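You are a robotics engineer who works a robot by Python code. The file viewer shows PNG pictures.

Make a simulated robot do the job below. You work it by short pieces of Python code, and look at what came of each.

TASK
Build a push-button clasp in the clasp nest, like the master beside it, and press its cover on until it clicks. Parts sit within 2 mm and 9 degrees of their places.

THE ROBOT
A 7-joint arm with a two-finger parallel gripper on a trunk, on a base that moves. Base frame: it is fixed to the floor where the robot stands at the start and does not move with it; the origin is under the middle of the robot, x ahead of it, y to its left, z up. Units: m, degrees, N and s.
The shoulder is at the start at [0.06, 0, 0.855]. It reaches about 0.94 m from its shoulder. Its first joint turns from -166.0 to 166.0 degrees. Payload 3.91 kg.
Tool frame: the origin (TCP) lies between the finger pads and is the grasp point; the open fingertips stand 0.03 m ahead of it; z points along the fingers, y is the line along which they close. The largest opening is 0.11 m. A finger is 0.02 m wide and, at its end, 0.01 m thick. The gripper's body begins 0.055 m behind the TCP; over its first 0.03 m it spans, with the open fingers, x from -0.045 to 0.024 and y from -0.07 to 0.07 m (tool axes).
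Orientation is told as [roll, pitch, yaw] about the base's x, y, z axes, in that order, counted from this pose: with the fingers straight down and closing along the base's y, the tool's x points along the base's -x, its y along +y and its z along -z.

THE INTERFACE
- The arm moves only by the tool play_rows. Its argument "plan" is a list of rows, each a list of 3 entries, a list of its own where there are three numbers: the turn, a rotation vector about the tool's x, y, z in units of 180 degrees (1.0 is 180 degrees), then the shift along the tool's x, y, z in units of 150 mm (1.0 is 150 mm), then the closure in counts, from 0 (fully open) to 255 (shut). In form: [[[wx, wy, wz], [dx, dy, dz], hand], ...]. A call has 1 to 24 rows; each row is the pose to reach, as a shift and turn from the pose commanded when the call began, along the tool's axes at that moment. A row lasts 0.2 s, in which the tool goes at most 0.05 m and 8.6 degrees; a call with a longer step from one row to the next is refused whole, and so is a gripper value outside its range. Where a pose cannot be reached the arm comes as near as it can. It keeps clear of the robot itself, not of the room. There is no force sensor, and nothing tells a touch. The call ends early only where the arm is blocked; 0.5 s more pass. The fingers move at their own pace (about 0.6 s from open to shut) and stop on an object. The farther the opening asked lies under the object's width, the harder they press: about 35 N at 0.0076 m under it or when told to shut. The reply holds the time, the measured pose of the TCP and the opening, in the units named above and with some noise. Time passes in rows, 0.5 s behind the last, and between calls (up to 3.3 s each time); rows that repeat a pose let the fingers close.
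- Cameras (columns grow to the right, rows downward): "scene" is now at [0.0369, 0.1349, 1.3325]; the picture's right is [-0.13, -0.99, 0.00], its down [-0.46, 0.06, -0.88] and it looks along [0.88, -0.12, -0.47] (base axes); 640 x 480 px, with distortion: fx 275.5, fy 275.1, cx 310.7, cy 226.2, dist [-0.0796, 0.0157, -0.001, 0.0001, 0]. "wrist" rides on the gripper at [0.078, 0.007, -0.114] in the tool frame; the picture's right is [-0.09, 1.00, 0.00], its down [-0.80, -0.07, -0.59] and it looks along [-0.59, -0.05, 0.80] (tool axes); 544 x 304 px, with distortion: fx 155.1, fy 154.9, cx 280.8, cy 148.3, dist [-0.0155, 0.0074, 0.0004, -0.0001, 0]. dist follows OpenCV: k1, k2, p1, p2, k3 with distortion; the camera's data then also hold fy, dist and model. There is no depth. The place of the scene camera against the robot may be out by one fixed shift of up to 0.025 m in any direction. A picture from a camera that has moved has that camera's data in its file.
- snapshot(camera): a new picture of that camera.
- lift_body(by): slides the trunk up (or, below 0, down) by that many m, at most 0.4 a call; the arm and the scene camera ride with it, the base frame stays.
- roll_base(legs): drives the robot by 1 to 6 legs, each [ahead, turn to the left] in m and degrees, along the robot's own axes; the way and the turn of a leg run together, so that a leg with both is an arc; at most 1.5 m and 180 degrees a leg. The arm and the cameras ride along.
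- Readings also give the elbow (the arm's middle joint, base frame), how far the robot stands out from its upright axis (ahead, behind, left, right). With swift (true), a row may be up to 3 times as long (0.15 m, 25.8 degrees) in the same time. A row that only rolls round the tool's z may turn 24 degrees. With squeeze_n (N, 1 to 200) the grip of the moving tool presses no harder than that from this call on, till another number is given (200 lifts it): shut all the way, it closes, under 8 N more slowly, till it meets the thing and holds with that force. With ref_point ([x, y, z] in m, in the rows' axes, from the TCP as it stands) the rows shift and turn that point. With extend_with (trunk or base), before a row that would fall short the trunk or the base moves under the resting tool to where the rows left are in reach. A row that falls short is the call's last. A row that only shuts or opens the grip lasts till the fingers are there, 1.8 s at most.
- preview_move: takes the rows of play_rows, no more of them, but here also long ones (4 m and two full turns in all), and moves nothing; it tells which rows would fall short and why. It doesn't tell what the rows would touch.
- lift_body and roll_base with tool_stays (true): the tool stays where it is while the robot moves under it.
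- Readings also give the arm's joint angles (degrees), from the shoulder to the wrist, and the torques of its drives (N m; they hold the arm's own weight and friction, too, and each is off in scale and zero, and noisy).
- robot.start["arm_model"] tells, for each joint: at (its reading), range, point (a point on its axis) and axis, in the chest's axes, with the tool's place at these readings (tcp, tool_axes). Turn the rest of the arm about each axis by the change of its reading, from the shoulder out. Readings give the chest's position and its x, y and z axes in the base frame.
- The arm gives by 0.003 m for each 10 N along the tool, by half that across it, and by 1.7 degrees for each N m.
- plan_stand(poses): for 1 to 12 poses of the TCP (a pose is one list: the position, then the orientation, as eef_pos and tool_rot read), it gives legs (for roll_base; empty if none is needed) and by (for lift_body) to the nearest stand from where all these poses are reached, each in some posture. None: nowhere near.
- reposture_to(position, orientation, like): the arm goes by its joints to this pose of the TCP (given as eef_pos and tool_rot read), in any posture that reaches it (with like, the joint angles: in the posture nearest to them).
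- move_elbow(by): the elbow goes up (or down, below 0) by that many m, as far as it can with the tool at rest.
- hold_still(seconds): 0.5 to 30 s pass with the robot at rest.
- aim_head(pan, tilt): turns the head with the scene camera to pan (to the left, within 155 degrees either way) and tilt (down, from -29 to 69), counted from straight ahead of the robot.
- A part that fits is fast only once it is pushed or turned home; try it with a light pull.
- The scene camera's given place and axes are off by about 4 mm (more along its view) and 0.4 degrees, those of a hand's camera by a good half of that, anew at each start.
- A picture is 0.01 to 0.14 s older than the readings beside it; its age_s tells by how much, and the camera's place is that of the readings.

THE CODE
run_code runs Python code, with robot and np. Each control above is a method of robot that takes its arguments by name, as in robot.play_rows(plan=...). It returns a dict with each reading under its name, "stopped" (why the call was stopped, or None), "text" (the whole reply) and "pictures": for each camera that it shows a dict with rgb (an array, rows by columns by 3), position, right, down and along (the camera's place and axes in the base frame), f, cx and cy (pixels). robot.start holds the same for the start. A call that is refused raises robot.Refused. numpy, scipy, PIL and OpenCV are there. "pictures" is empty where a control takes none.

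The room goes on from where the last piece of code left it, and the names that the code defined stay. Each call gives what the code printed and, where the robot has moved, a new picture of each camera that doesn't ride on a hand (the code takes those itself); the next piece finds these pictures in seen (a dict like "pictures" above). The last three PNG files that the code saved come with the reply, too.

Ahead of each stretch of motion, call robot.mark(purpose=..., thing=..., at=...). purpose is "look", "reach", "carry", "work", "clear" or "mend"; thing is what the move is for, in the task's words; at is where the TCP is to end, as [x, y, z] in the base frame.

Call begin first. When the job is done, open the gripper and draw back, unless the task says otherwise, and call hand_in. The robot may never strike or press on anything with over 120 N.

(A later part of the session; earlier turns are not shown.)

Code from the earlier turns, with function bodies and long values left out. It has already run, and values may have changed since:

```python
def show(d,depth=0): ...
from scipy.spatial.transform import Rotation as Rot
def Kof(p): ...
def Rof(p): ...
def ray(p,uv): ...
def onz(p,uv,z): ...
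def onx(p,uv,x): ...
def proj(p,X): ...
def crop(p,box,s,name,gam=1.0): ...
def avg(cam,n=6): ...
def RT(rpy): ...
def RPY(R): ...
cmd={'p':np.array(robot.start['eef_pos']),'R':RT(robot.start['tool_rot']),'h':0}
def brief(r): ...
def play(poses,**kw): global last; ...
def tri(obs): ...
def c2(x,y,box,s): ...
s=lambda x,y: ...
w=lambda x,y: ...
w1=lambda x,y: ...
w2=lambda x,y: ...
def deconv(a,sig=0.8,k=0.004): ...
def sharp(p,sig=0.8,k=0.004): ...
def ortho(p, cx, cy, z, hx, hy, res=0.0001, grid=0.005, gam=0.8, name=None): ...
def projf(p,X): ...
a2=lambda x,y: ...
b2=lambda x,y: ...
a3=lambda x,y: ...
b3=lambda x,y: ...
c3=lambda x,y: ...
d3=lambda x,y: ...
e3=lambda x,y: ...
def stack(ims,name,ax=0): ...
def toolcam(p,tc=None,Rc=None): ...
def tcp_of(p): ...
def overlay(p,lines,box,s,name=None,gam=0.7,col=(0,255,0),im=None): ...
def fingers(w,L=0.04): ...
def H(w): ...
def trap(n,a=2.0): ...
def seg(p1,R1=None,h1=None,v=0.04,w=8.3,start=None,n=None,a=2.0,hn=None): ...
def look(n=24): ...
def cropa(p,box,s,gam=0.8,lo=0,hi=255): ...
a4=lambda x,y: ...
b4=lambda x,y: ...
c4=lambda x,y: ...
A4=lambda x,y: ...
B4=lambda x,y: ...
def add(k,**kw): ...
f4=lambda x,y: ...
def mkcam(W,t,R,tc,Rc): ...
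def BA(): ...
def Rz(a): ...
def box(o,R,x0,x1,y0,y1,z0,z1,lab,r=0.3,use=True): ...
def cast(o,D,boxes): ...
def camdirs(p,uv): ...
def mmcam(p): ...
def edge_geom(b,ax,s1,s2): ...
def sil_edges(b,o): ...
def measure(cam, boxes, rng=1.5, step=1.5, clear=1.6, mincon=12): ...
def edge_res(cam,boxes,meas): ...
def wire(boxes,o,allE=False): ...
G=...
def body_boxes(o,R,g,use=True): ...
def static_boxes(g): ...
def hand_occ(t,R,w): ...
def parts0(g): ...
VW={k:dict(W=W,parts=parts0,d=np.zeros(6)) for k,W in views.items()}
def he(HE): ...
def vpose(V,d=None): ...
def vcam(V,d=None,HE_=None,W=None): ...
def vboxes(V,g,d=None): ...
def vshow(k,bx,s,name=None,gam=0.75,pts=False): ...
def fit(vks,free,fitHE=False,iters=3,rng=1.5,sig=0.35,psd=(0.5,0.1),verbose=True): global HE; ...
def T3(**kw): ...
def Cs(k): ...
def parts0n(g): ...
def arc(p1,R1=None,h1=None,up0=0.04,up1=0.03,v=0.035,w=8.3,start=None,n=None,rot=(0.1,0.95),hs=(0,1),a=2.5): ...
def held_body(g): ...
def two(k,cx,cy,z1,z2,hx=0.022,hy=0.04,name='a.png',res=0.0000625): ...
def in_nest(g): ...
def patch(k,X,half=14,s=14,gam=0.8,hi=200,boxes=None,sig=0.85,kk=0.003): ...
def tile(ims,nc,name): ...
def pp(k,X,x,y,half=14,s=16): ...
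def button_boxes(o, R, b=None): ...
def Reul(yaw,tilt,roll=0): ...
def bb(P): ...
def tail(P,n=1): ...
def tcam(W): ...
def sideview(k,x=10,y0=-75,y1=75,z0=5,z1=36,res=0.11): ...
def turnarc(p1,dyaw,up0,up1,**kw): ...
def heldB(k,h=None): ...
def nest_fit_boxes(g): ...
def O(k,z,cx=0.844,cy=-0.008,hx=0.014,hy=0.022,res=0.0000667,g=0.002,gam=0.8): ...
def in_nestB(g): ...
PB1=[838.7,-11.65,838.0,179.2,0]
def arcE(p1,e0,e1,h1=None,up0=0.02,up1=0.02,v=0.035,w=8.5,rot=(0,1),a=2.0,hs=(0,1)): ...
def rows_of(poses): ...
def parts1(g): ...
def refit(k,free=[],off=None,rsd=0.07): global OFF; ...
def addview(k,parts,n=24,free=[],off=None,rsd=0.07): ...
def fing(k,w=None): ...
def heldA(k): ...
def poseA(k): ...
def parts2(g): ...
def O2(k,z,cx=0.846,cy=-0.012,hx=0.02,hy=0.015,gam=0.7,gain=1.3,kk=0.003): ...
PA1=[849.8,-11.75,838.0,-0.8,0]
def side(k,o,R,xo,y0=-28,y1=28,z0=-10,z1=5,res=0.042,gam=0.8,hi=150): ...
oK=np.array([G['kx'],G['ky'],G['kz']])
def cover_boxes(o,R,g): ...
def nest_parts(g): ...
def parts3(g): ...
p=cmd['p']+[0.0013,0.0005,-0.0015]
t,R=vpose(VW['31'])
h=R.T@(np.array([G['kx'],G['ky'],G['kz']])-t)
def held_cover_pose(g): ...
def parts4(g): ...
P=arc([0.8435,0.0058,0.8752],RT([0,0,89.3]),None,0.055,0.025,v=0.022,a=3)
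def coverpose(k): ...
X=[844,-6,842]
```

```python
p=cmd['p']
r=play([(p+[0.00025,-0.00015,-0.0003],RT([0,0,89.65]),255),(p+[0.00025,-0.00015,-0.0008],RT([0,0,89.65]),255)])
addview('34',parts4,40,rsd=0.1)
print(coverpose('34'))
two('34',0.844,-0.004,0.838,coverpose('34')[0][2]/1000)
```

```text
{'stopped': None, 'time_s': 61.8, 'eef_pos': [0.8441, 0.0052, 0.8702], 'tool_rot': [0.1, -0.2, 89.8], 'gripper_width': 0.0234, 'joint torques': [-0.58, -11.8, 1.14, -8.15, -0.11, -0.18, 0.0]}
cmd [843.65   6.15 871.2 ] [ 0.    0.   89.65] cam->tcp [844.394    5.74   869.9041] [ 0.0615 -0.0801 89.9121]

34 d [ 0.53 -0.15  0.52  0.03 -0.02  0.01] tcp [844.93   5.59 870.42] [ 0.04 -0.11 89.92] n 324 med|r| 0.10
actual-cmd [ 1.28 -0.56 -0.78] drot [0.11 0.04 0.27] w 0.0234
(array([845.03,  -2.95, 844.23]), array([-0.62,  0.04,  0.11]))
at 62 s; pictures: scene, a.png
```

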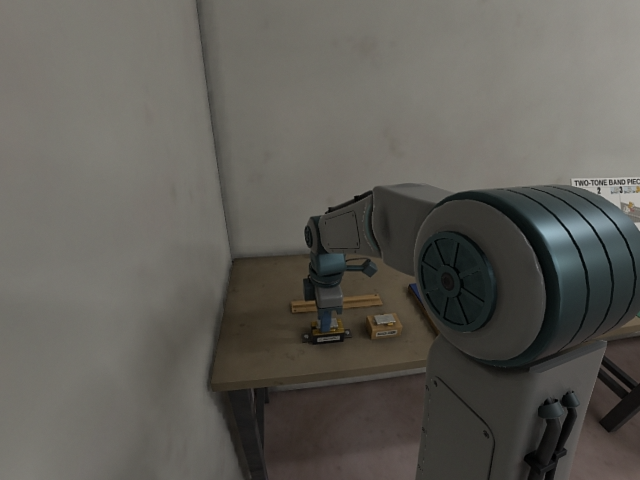

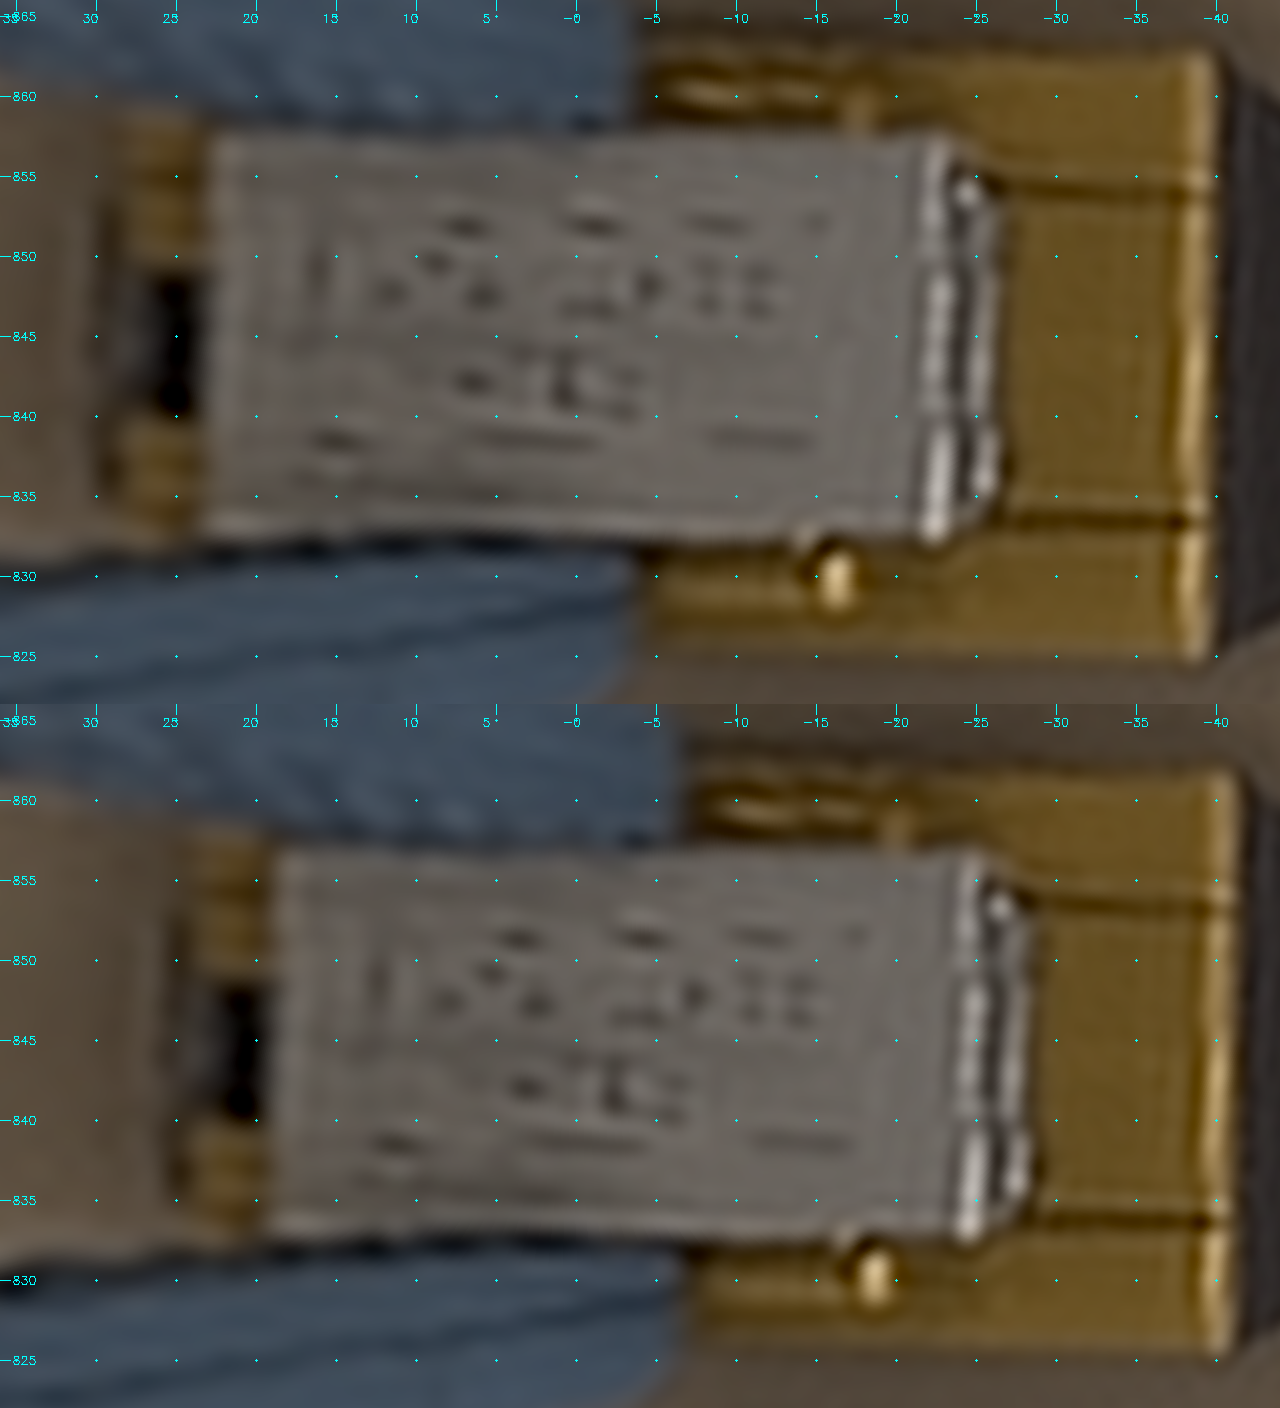

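```python
p=cmd['p']; R=cmd['R']
r=play([(p+[-0.0003,-0.0003,-0.0004],R,255),(p+[-0.0003,-0.0003,-0.0014],R,255)])
addview('35',parts4,40,free=['hx','hy','hpsi'],rsd=0.1)
print(coverpose('35'))
two('35',0.844,-0.004,0.838,coverpose('35')[0][2]/1000)
```

```text
{'stopped': None, 'time_s': 62.6, 'eef_pos': [0.8433, 0.0059, 0.8683], 'tool_rot': [0.0, -0.1, 89.8], 'gripper_width': 0.0234, 'joint torques': [-0.78, -11.2, 1.12, -8.63, -0.09, 0.02, -0.04]}
cmd [843.35   5.85 869.8 ] [ 0.    0.   89.65] cam->tcp [844.0094   6.3244 868.8567] [-0.0128 -0.1164 89.9335]
hx=8.50(0.25), hy=-0.23(0.63), hpsi=-0.74(1.71)
35 d [ 0.22 -0.62 -0.52  0.01  0.04 -0.01] tcp [844.23   5.71 868.34] [ 0.02 -0.12 89.93] n 326 med|r| 0.10
actual-cmd [ 0.88 -0.14 -1.46] drot [0.12 0.02 0.28] w 0.0234
(array([844.43,  -2.73, 842.14]), array([-0.81,  0.03,  0.12]))
at 63 s; pictures: scene, a.png
```

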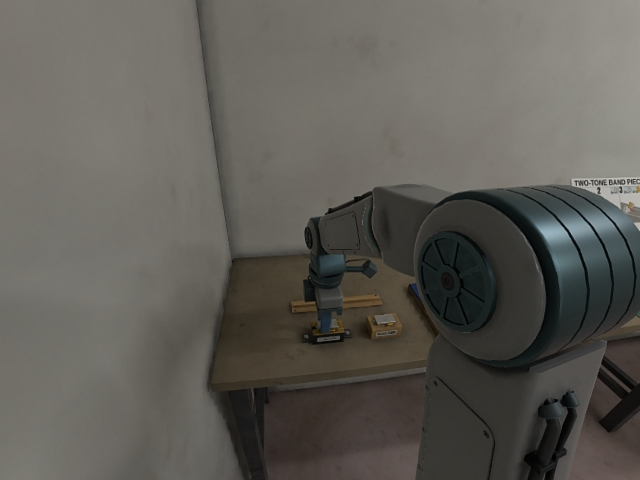

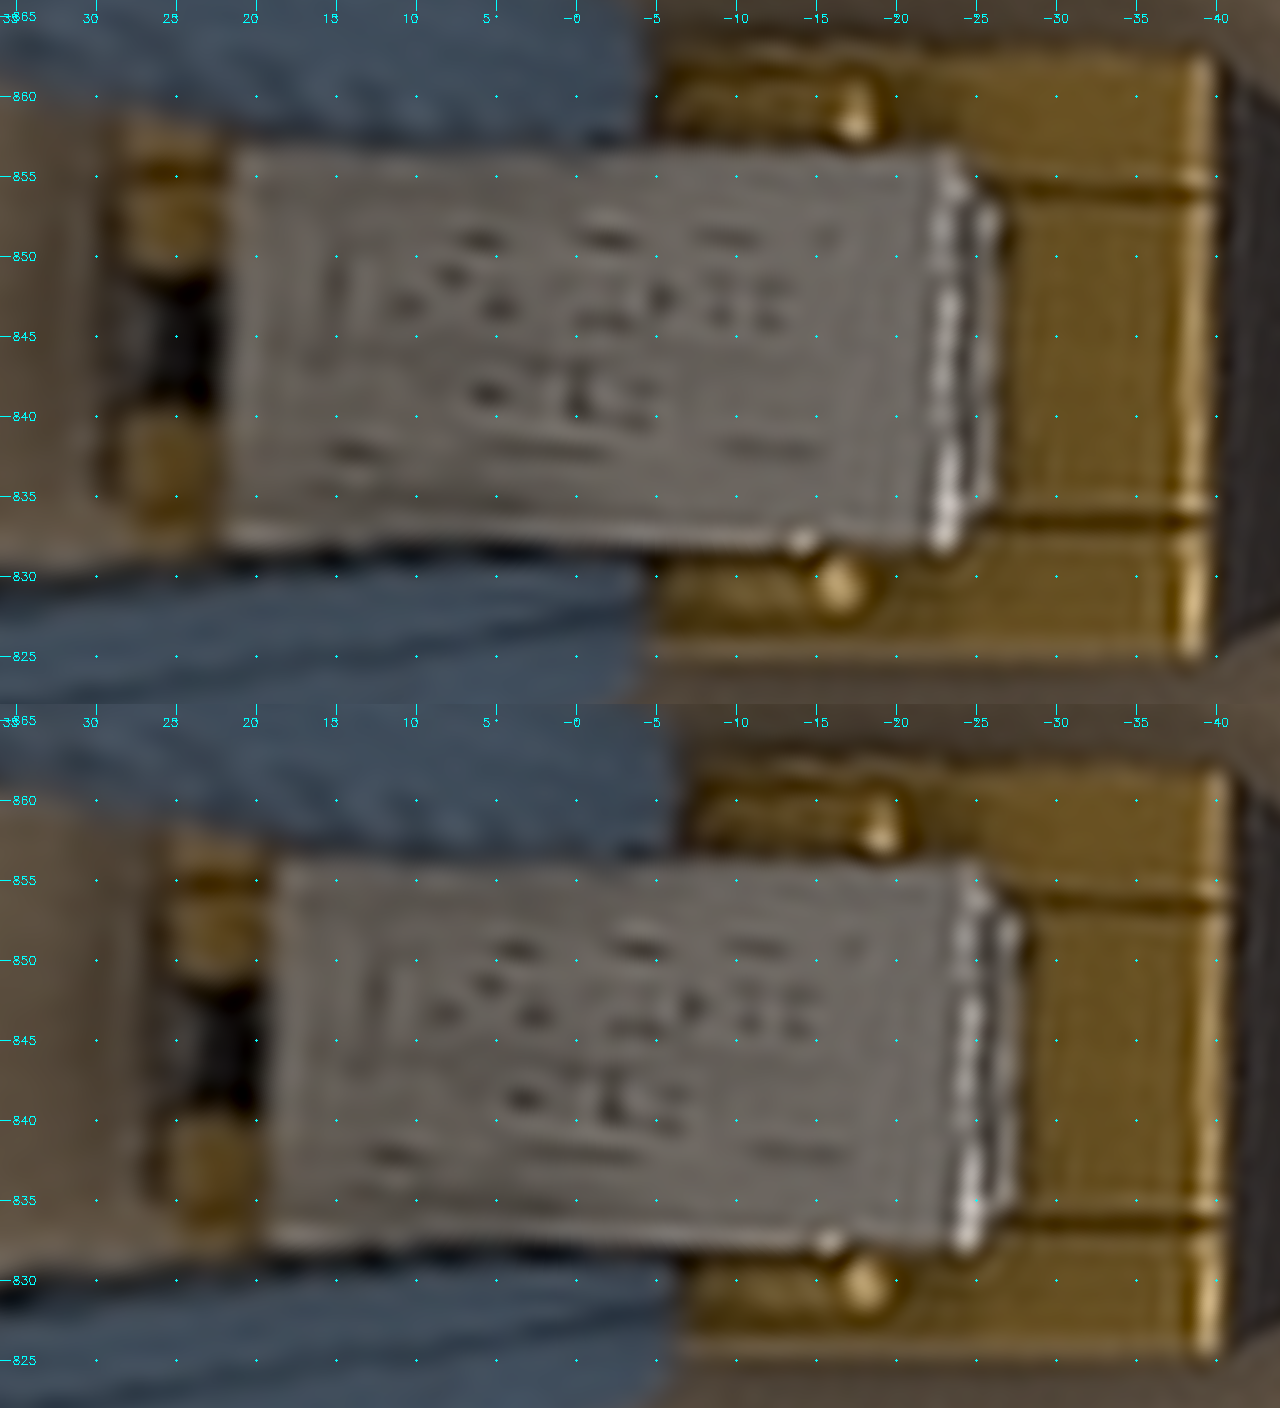

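```python
p=cmd['p']; R=cmd['R']
r=play([(p+[0,-0.0005,-0.0005],R,255),(p+[0,-0.0005,-0.0018],R,255)])
addview('36',parts4,40,free=['hx','hy','hpsi'],rsd=0.1)
print(coverpose('36'))
two('36',0.844,-0.004,0.838,coverpose('36')[0][2]/1000)
```

```text
{'stopped': None, 'time_s': 63.2, 'eef_pos': [0.8437, 0.0052, 0.8677], 'tool_rot': [0.3, -0.1, 90.0], 'gripper_width': 0.0234, 'joint torques': [-0.01, -11.18, 0.86, -8.75, -0.11, -0.19, 0.0]}
cmd [843.35   5.35 868.  ] [ 0.    0.   89.65] cam->tcp [845.5933   3.811  866.5301] [ 0.1784 -0.1139 89.8899]
hx=8.18(0.31), hy=-0.31(0.70), hpsi=-1.10(1.95)
36 d [-0.65  0.56  1.06  0.04  0.01  0.03] tcp [844.94   4.38 867.59] [ 0.19 -0.15 89.92] n 332 med|r| 0.10
actual-cmd [ 1.59 -0.97 -0.41] drot [0.15 0.19 0.27] w 0.0234
(array([845.15,  -3.73, 841.39]), array([-1.17,  0.19,  0.15]))
at 63 s; pictures: scene, a.png
```

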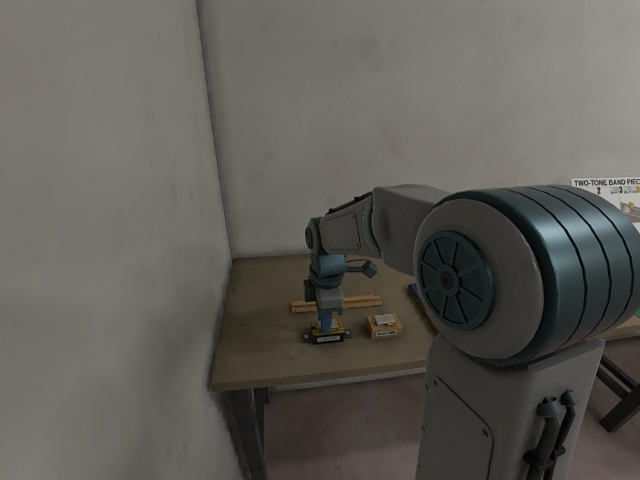

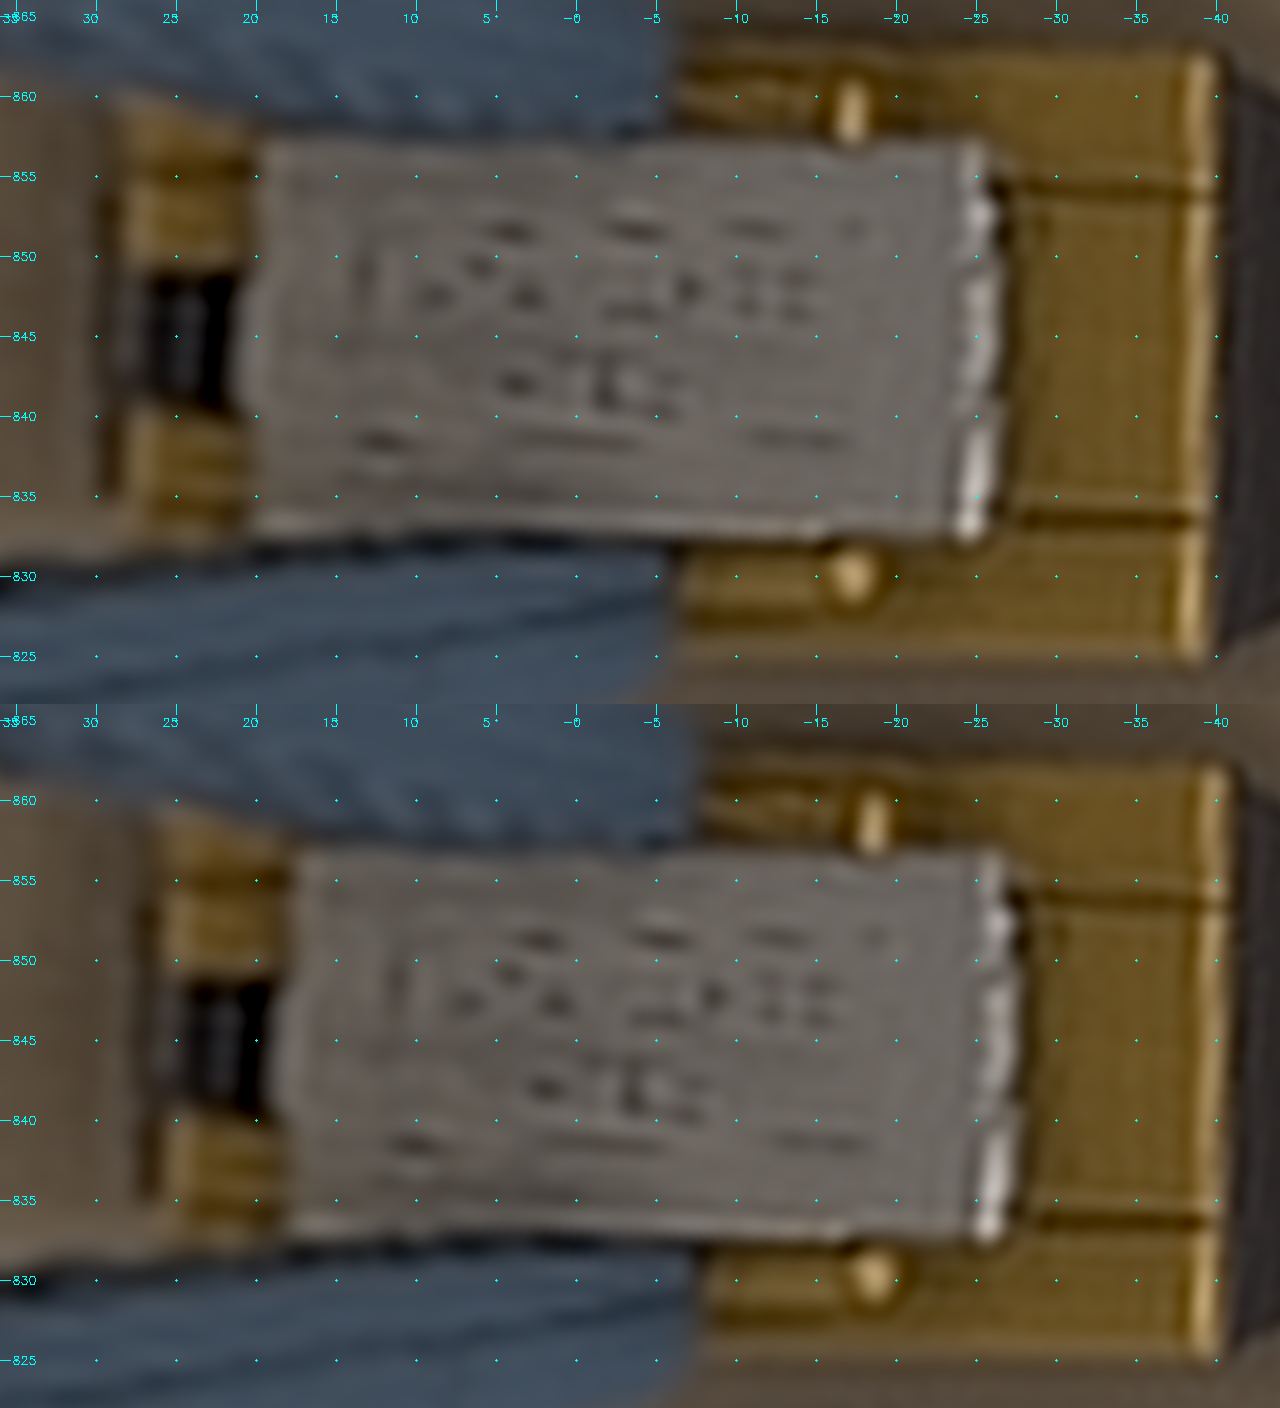

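```python
robot.mark(purpose='clear',thing='cover',at=[0.8445,0.003,0.877])
p=cmd['p'].copy(); R=cmd['R']
r=play([(p+[0,0.0003,0],R,H(0.029)),(p+[0,0.0005,0.0005],R,H(0.031)),(p+[0,0.0005,0.004],R,H(0.031)),(p+[0,0,0.009],R,H(0.031)),(p+[0,-0.002,0.012],R,H(0.031))])
G.update(kx=844.6,ky=-4.0,kz=841,kpsi=-0.8)
addview('37',parts3,40,rsd=0.1)
X=[844,-6,840]
tile([patch('37',X,42,8,boxes=vboxes(VW['37'],G)+bb(PA1)+bb(PB1)),patch('37',X,42,8)],2,'c.png')
two('37',0.844,-0.004,0.838,0.841)
```

```text
{'stopped': None, 'time_s': 65.1, 'eef_pos': [0.8421, 0.0038, 0.8765], 'tool_rot': [0.0, -0.1, 89.8], 'gripper_width': 0.0325, 'joint torques': [-0.85, -11.0, 1.14, -8.19, -0.13, -0.08, 0.0]}
cmd [843.35   3.35 880.  ] [ 0.    0.   89.65] cam->tcp [843.345    3.4097 878.8751] [ 0.0737 -0.2138 89.8587]

37 d [ 0.76 -1.11 -0.11 -0.    0.07 -0.03] tcp [844.11   2.3  878.77] [ 0.14 -0.21 89.82] n 362 med|r| 0.11
actual-cmd [ 0.76 -1.05 -1.23] drot [0.21 0.14 0.17] w 0.0325
at 65 s; pictures: scene, c.png, a.png
```

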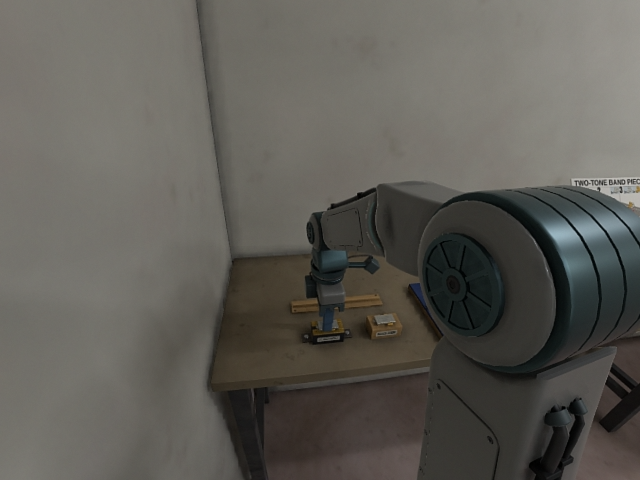

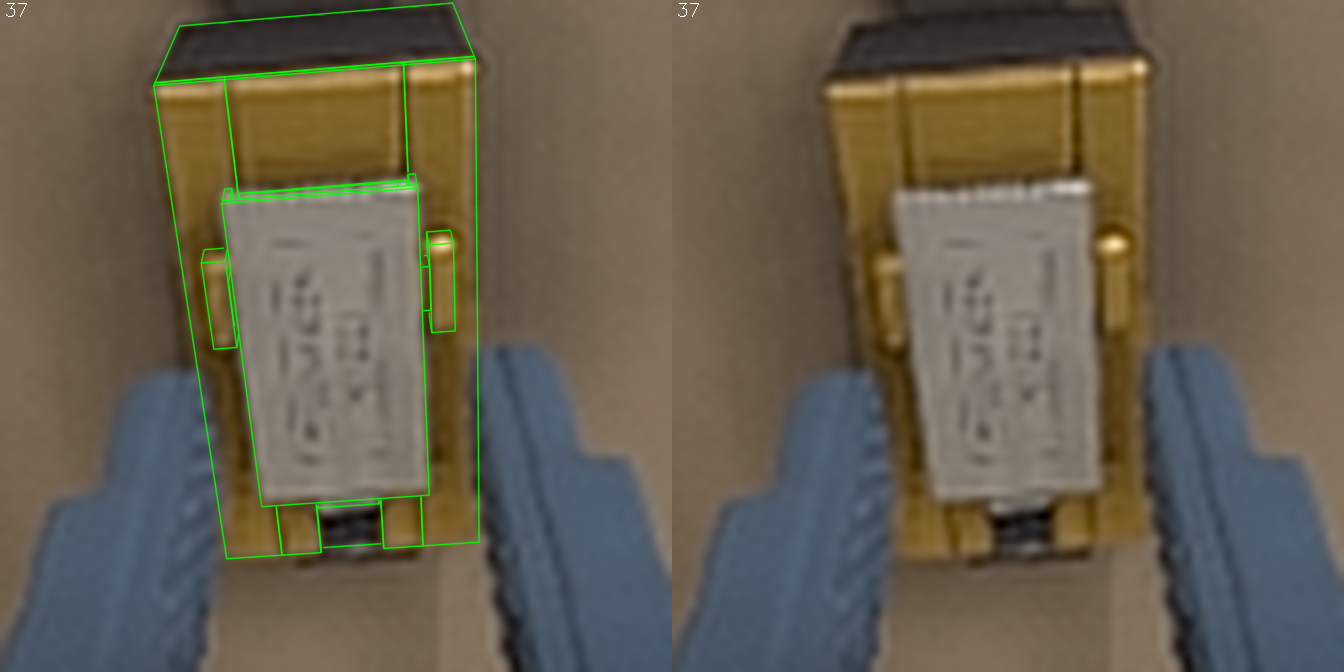

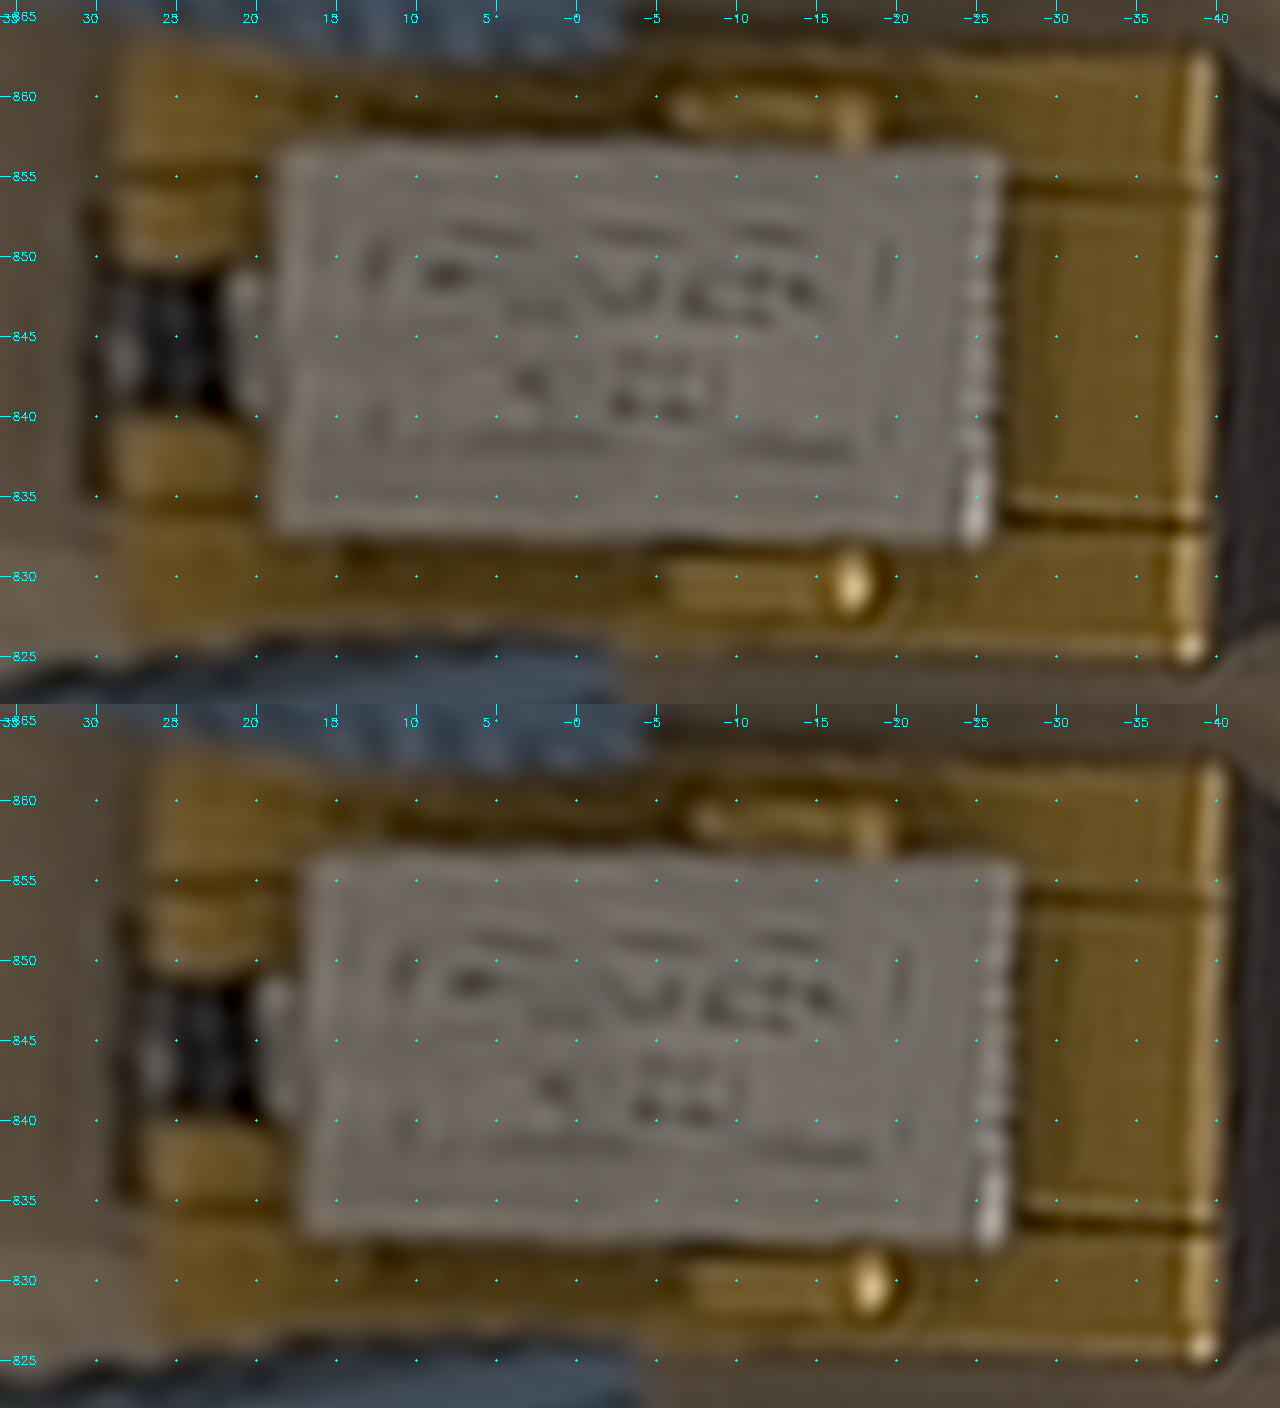

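```python
robot.mark(purpose='work',thing='press the cover on',at=[0.8443,-0.004,0.870])
R=RT([0,0,89.3]); p=np.array([0.8434,-0.003,0.0])
Z=lambda z:p+[0,0,z/1000]
r=play([(np.array([0.8434,0.001,0.8795]),R,255),(np.array([0.8434,-0.002,0.878]),R,255),(Z(876),R,255),(Z(874),R,255),(Z(872),R,255),(Z(870),R,255),(Z(868),R,255),(Z(866.8),R,255)])
OFF=np.array([0.9,-1,3.3]); addview('38',parts3,40,rsd=0.1)
two('38',0.844,-0.004,0.838,0.8403)
```

```text
{'stopped': None, 'time_s': 66.9, 'eef_pos': [0.8433, -0.0044, 0.8693], 'tool_rot': [-0.2, -0.2, 89.3], 'gripper_width': 0.0, 'joint torques': [0.24, -7.68, 0.62, -4.39, -0.18, 0.41, -0.03]}
cmd [843.4  -3.  866.8] [ 0.   0.  89.3] cam->tcp [845.0431  -4.2281 871.0764] [-0.2177 -0.1837 89.2612]

38 d [-0.03  0.06 -1.59  0.01  0.06  0.01] tcp [845.02  -4.17 869.49] [-0.16 -0.19 89.27] n 320 med|r| 0.12
actual-cmd [ 1.62 -1.17  2.69] drot [ 0.19 -0.16 -0.03] w 0.0
at 67 s; pictures: scene, a.png
```

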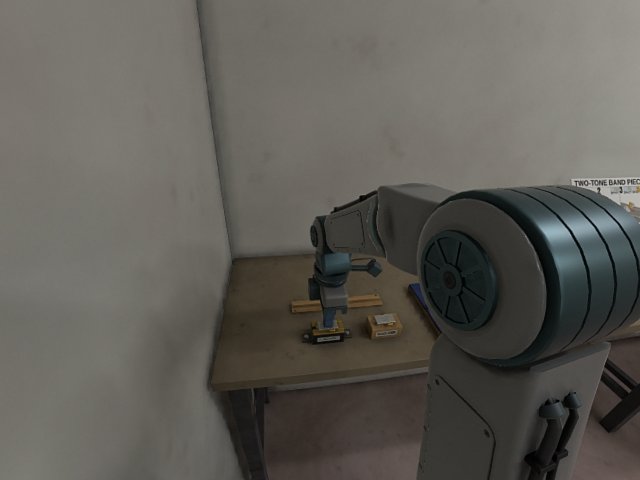

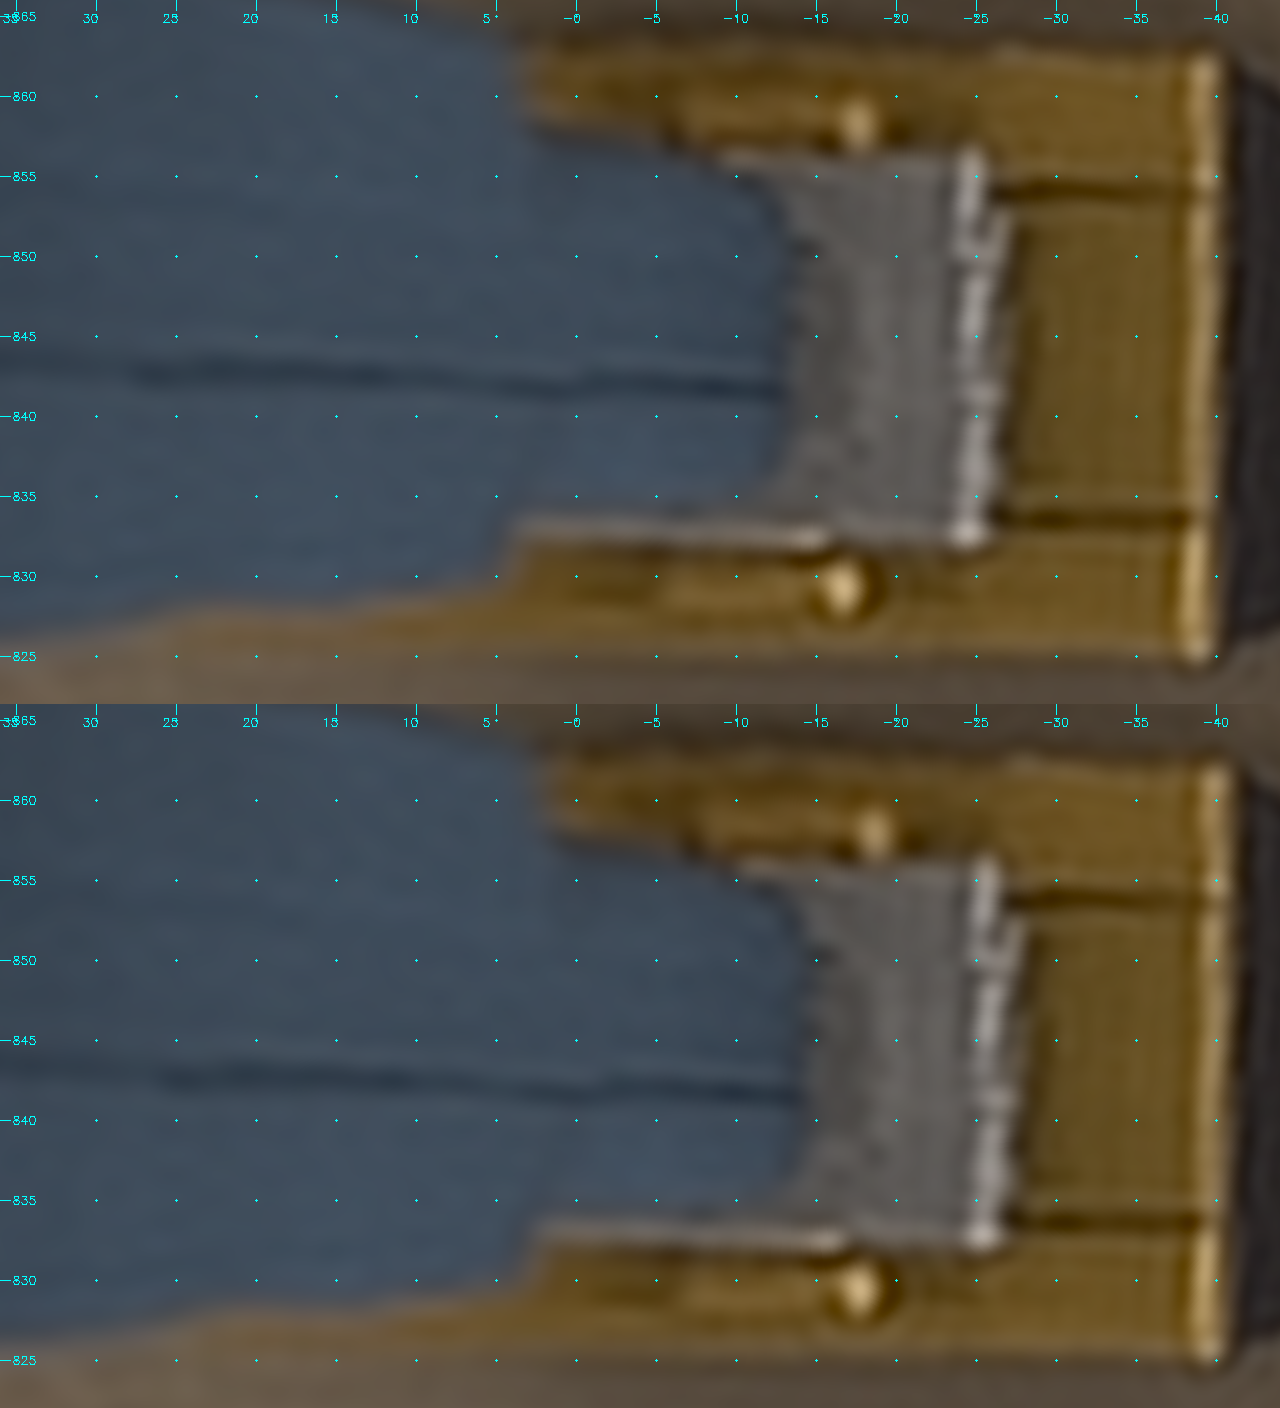

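```python
r=play([(Z(865),R,255),(Z(863.2),R,255),(Z(861.5),R,255)])
OFF=np.array([1.6,-1.2,7.8]); addview('39',parts3,40,rsd=0.1)
two('39',0.844,-0.004,0.838,0.8403)
```

```text
{'stopped': None, 'time_s': 67.6, 'eef_pos': [0.8433, -0.0044, 0.869], 'tool_rot': [-0.3, -0.2, 89.2], 'gripper_width': 0.0, 'joint torques': [-0.95, -3.13, 0.82, -0.41, -0.04, 0.1, 0.06]}
cmd [843.4  -3.  861.5] [ 0.   0.  89.3] cam->tcp [844.1987  -4.1559 870.2691] [-0.3629 -0.235  89.1419]

39 d [ 0.75 -0.13 -0.79  0.01  0.04  0.04] tcp [844.94  -4.28 869.48] [-0.32 -0.25 89.18] n 320 med|r| 0.10
actual-cmd [ 1.54 -1.28  7.98] drot [ 0.24 -0.33 -0.12] w 0.0
at 68 s; pictures: scene, a.png
```

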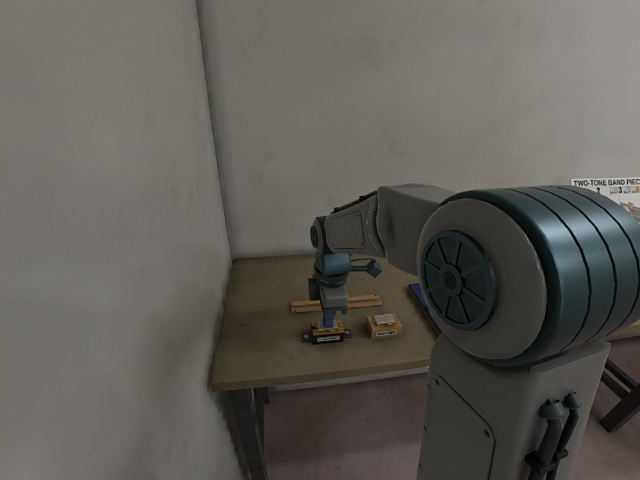

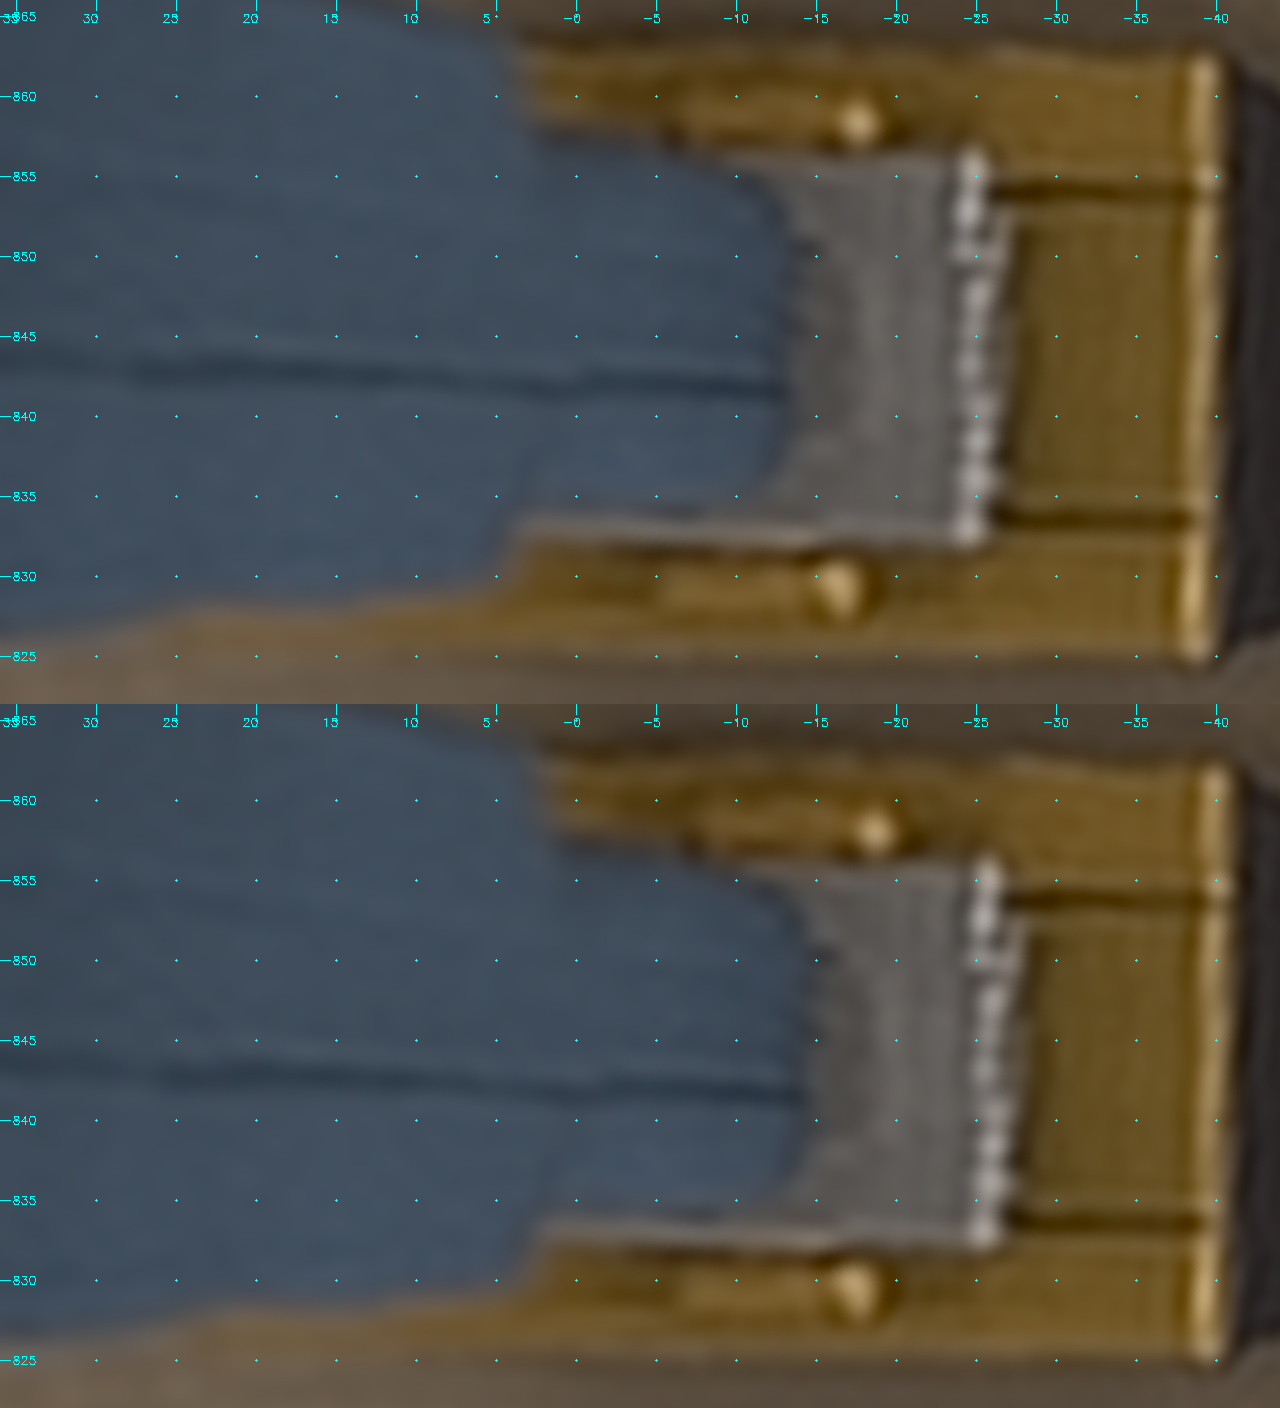

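```python
r=play([(Z(859.3),R,255),(Z(857.2),R,255)])
OFF=np.array([1.6,-1.2,12.2]); addview('40',parts3,24,rsd=0.1)
robot.mark(purpose='clear',thing='cover',at=[0.8443,0.0055,0.879])
r=play([(Z(862),R,255),(Z(869),R,255),(Z(875),R,255),(np.array([0.8434,0.002,0.879]),R,H(0.02)),(np.array([0.8434,0.0055,0.880]),R,H(0.033)),(np.array([0.8434,0.0065,0.880]),R,H(0.033))])
OFF=np.array([1,-1,-1.2]); addview('41',parts3,48,rsd=0.1)
stack([ortho(Cs(k),0.844,-0.004,0.8403,0.022,0.04,0.0000625) for k in ['37','41']],'a.png')
```

```text
{'stopped': None, 'time_s': 68.2, 'eef_pos': [0.8433, -0.0044, 0.8689], 'tool_rot': [-0.5, -0.1, 89.1], 'gripper_width': 0.0, 'joint torques': [-0.75, 1.21, 1.01, 1.11, -0.14, -0.66, 0.0]}
cmd [843.4  -3.  857.2] [ 0.   0.  89.3] cam->tcp [844.2123  -4.1416 870.0961] [-0.4773 -0.2427 89.1494]

40 d [ 0.68 -0.19 -0.63  0.03  0.03  0.05] tcp [844.89  -4.33 869.47] [-0.45 -0.27 89.2 ] n 320 med|r| 0.11
actual-cmd [ 1.49 -1.33 12.27] drot [ 0.27 -0.45 -0.1 ] w 0.0
{'stopped': None, 'time_s': 69.7, 'eef_pos': [0.8446, 0.0064, 0.8792], 'tool_rot': [0.1, -0.1, 89.3], 'gripper_width': 0.0328, 'joint torques': [-1.1, -11.74, 1.28, -8.68, 0.01, 0.01, 0.05]}
cmd [843.4   6.5 880. ] [ 0.   0.  89.3] cam->tcp [844.2378   5.0181 878.3775] [ 0.0367 -0.0651 89.1803]

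41 d [1.3  0.01 0.72 0.03 0.02 0.04] tcp [845.54   5.03 879.09] [ 0.06 -0.1  89.22] n 360 med|r| 0.11
actual-cmd [ 2.14 -1.47 -0.91] drot [ 0.1   0.06 -0.08] w 0.0328
at 70 s; pictures: scene, a.png
```

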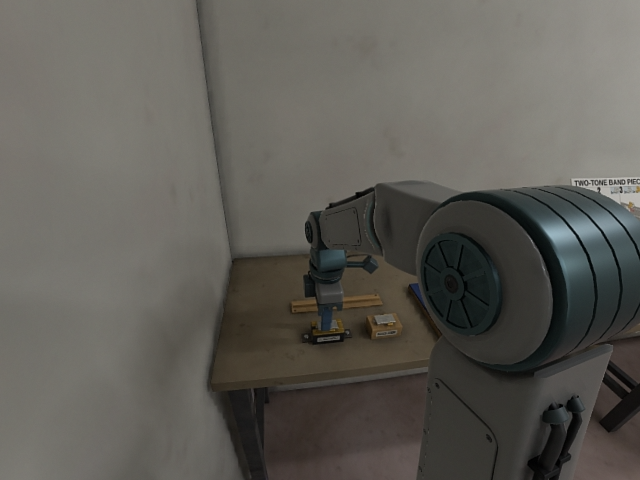

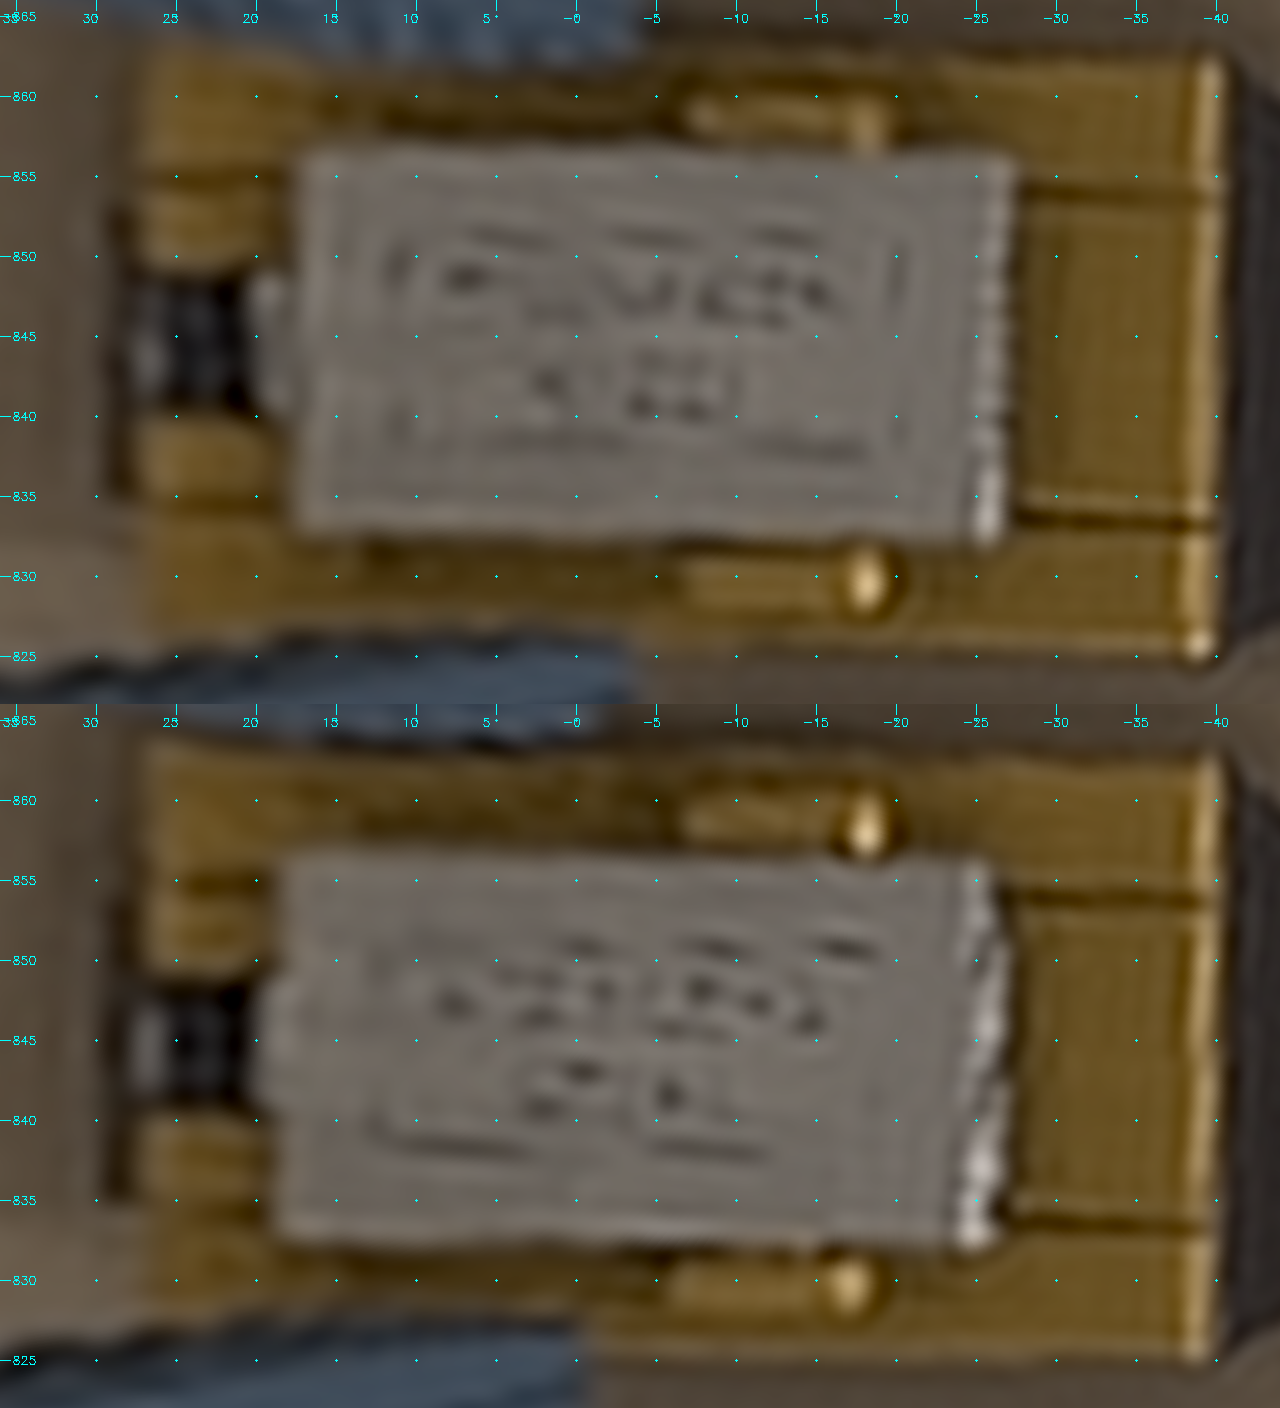

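```python
G.update(kx=844.4,ky=-3.6,kz=840.3,kpsi=-0.9)
robot.mark(purpose='work',thing='light pull on the cover to check the click',at=[0.8445,0.0065,0.8673])
r=play(seg([0.8432,0.0076,0.8684],None,H(0.029),n=4))
OFF=np.array([1.2,-1,-1.2]); addview('42',parts3,32,rsd=0.1)
X=[844,-6,840]
tile([patch('42',X,42,8,boxes=vboxes(VW['42'],G)+fing('42')),patch('42',X,42,8)],2,'c.png')
```

```text
{'stopped': None, 'time_s': 71.2, 'eef_pos': [0.844, 0.0074, 0.868], 'tool_rot': [0.2, 0.0, 89.4], 'gripper_width': 0.0286, 'joint torques': [-0.91, -12.02, 1.02, -7.89, -0.09, -0.1, -0.03]}
cmd [843.2   7.6 868.4] [ 0.   0.  89.3] cam->tcp [844.8838   7.7317 867.5122] [ 0.0661 -0.012  89.3264]

42 d [ 0.47 -0.17  0.02  0.06  0.07  0.  ] tcp [845.36   7.56 867.53] [ 0.13 -0.07 89.33] n 340 med|r| 0.14
actual-cmd [ 2.16 -0.04 -0.87] drot [0.07 0.13 0.03] w 0.0286
at 71 s; pictures: scene, c.png
```

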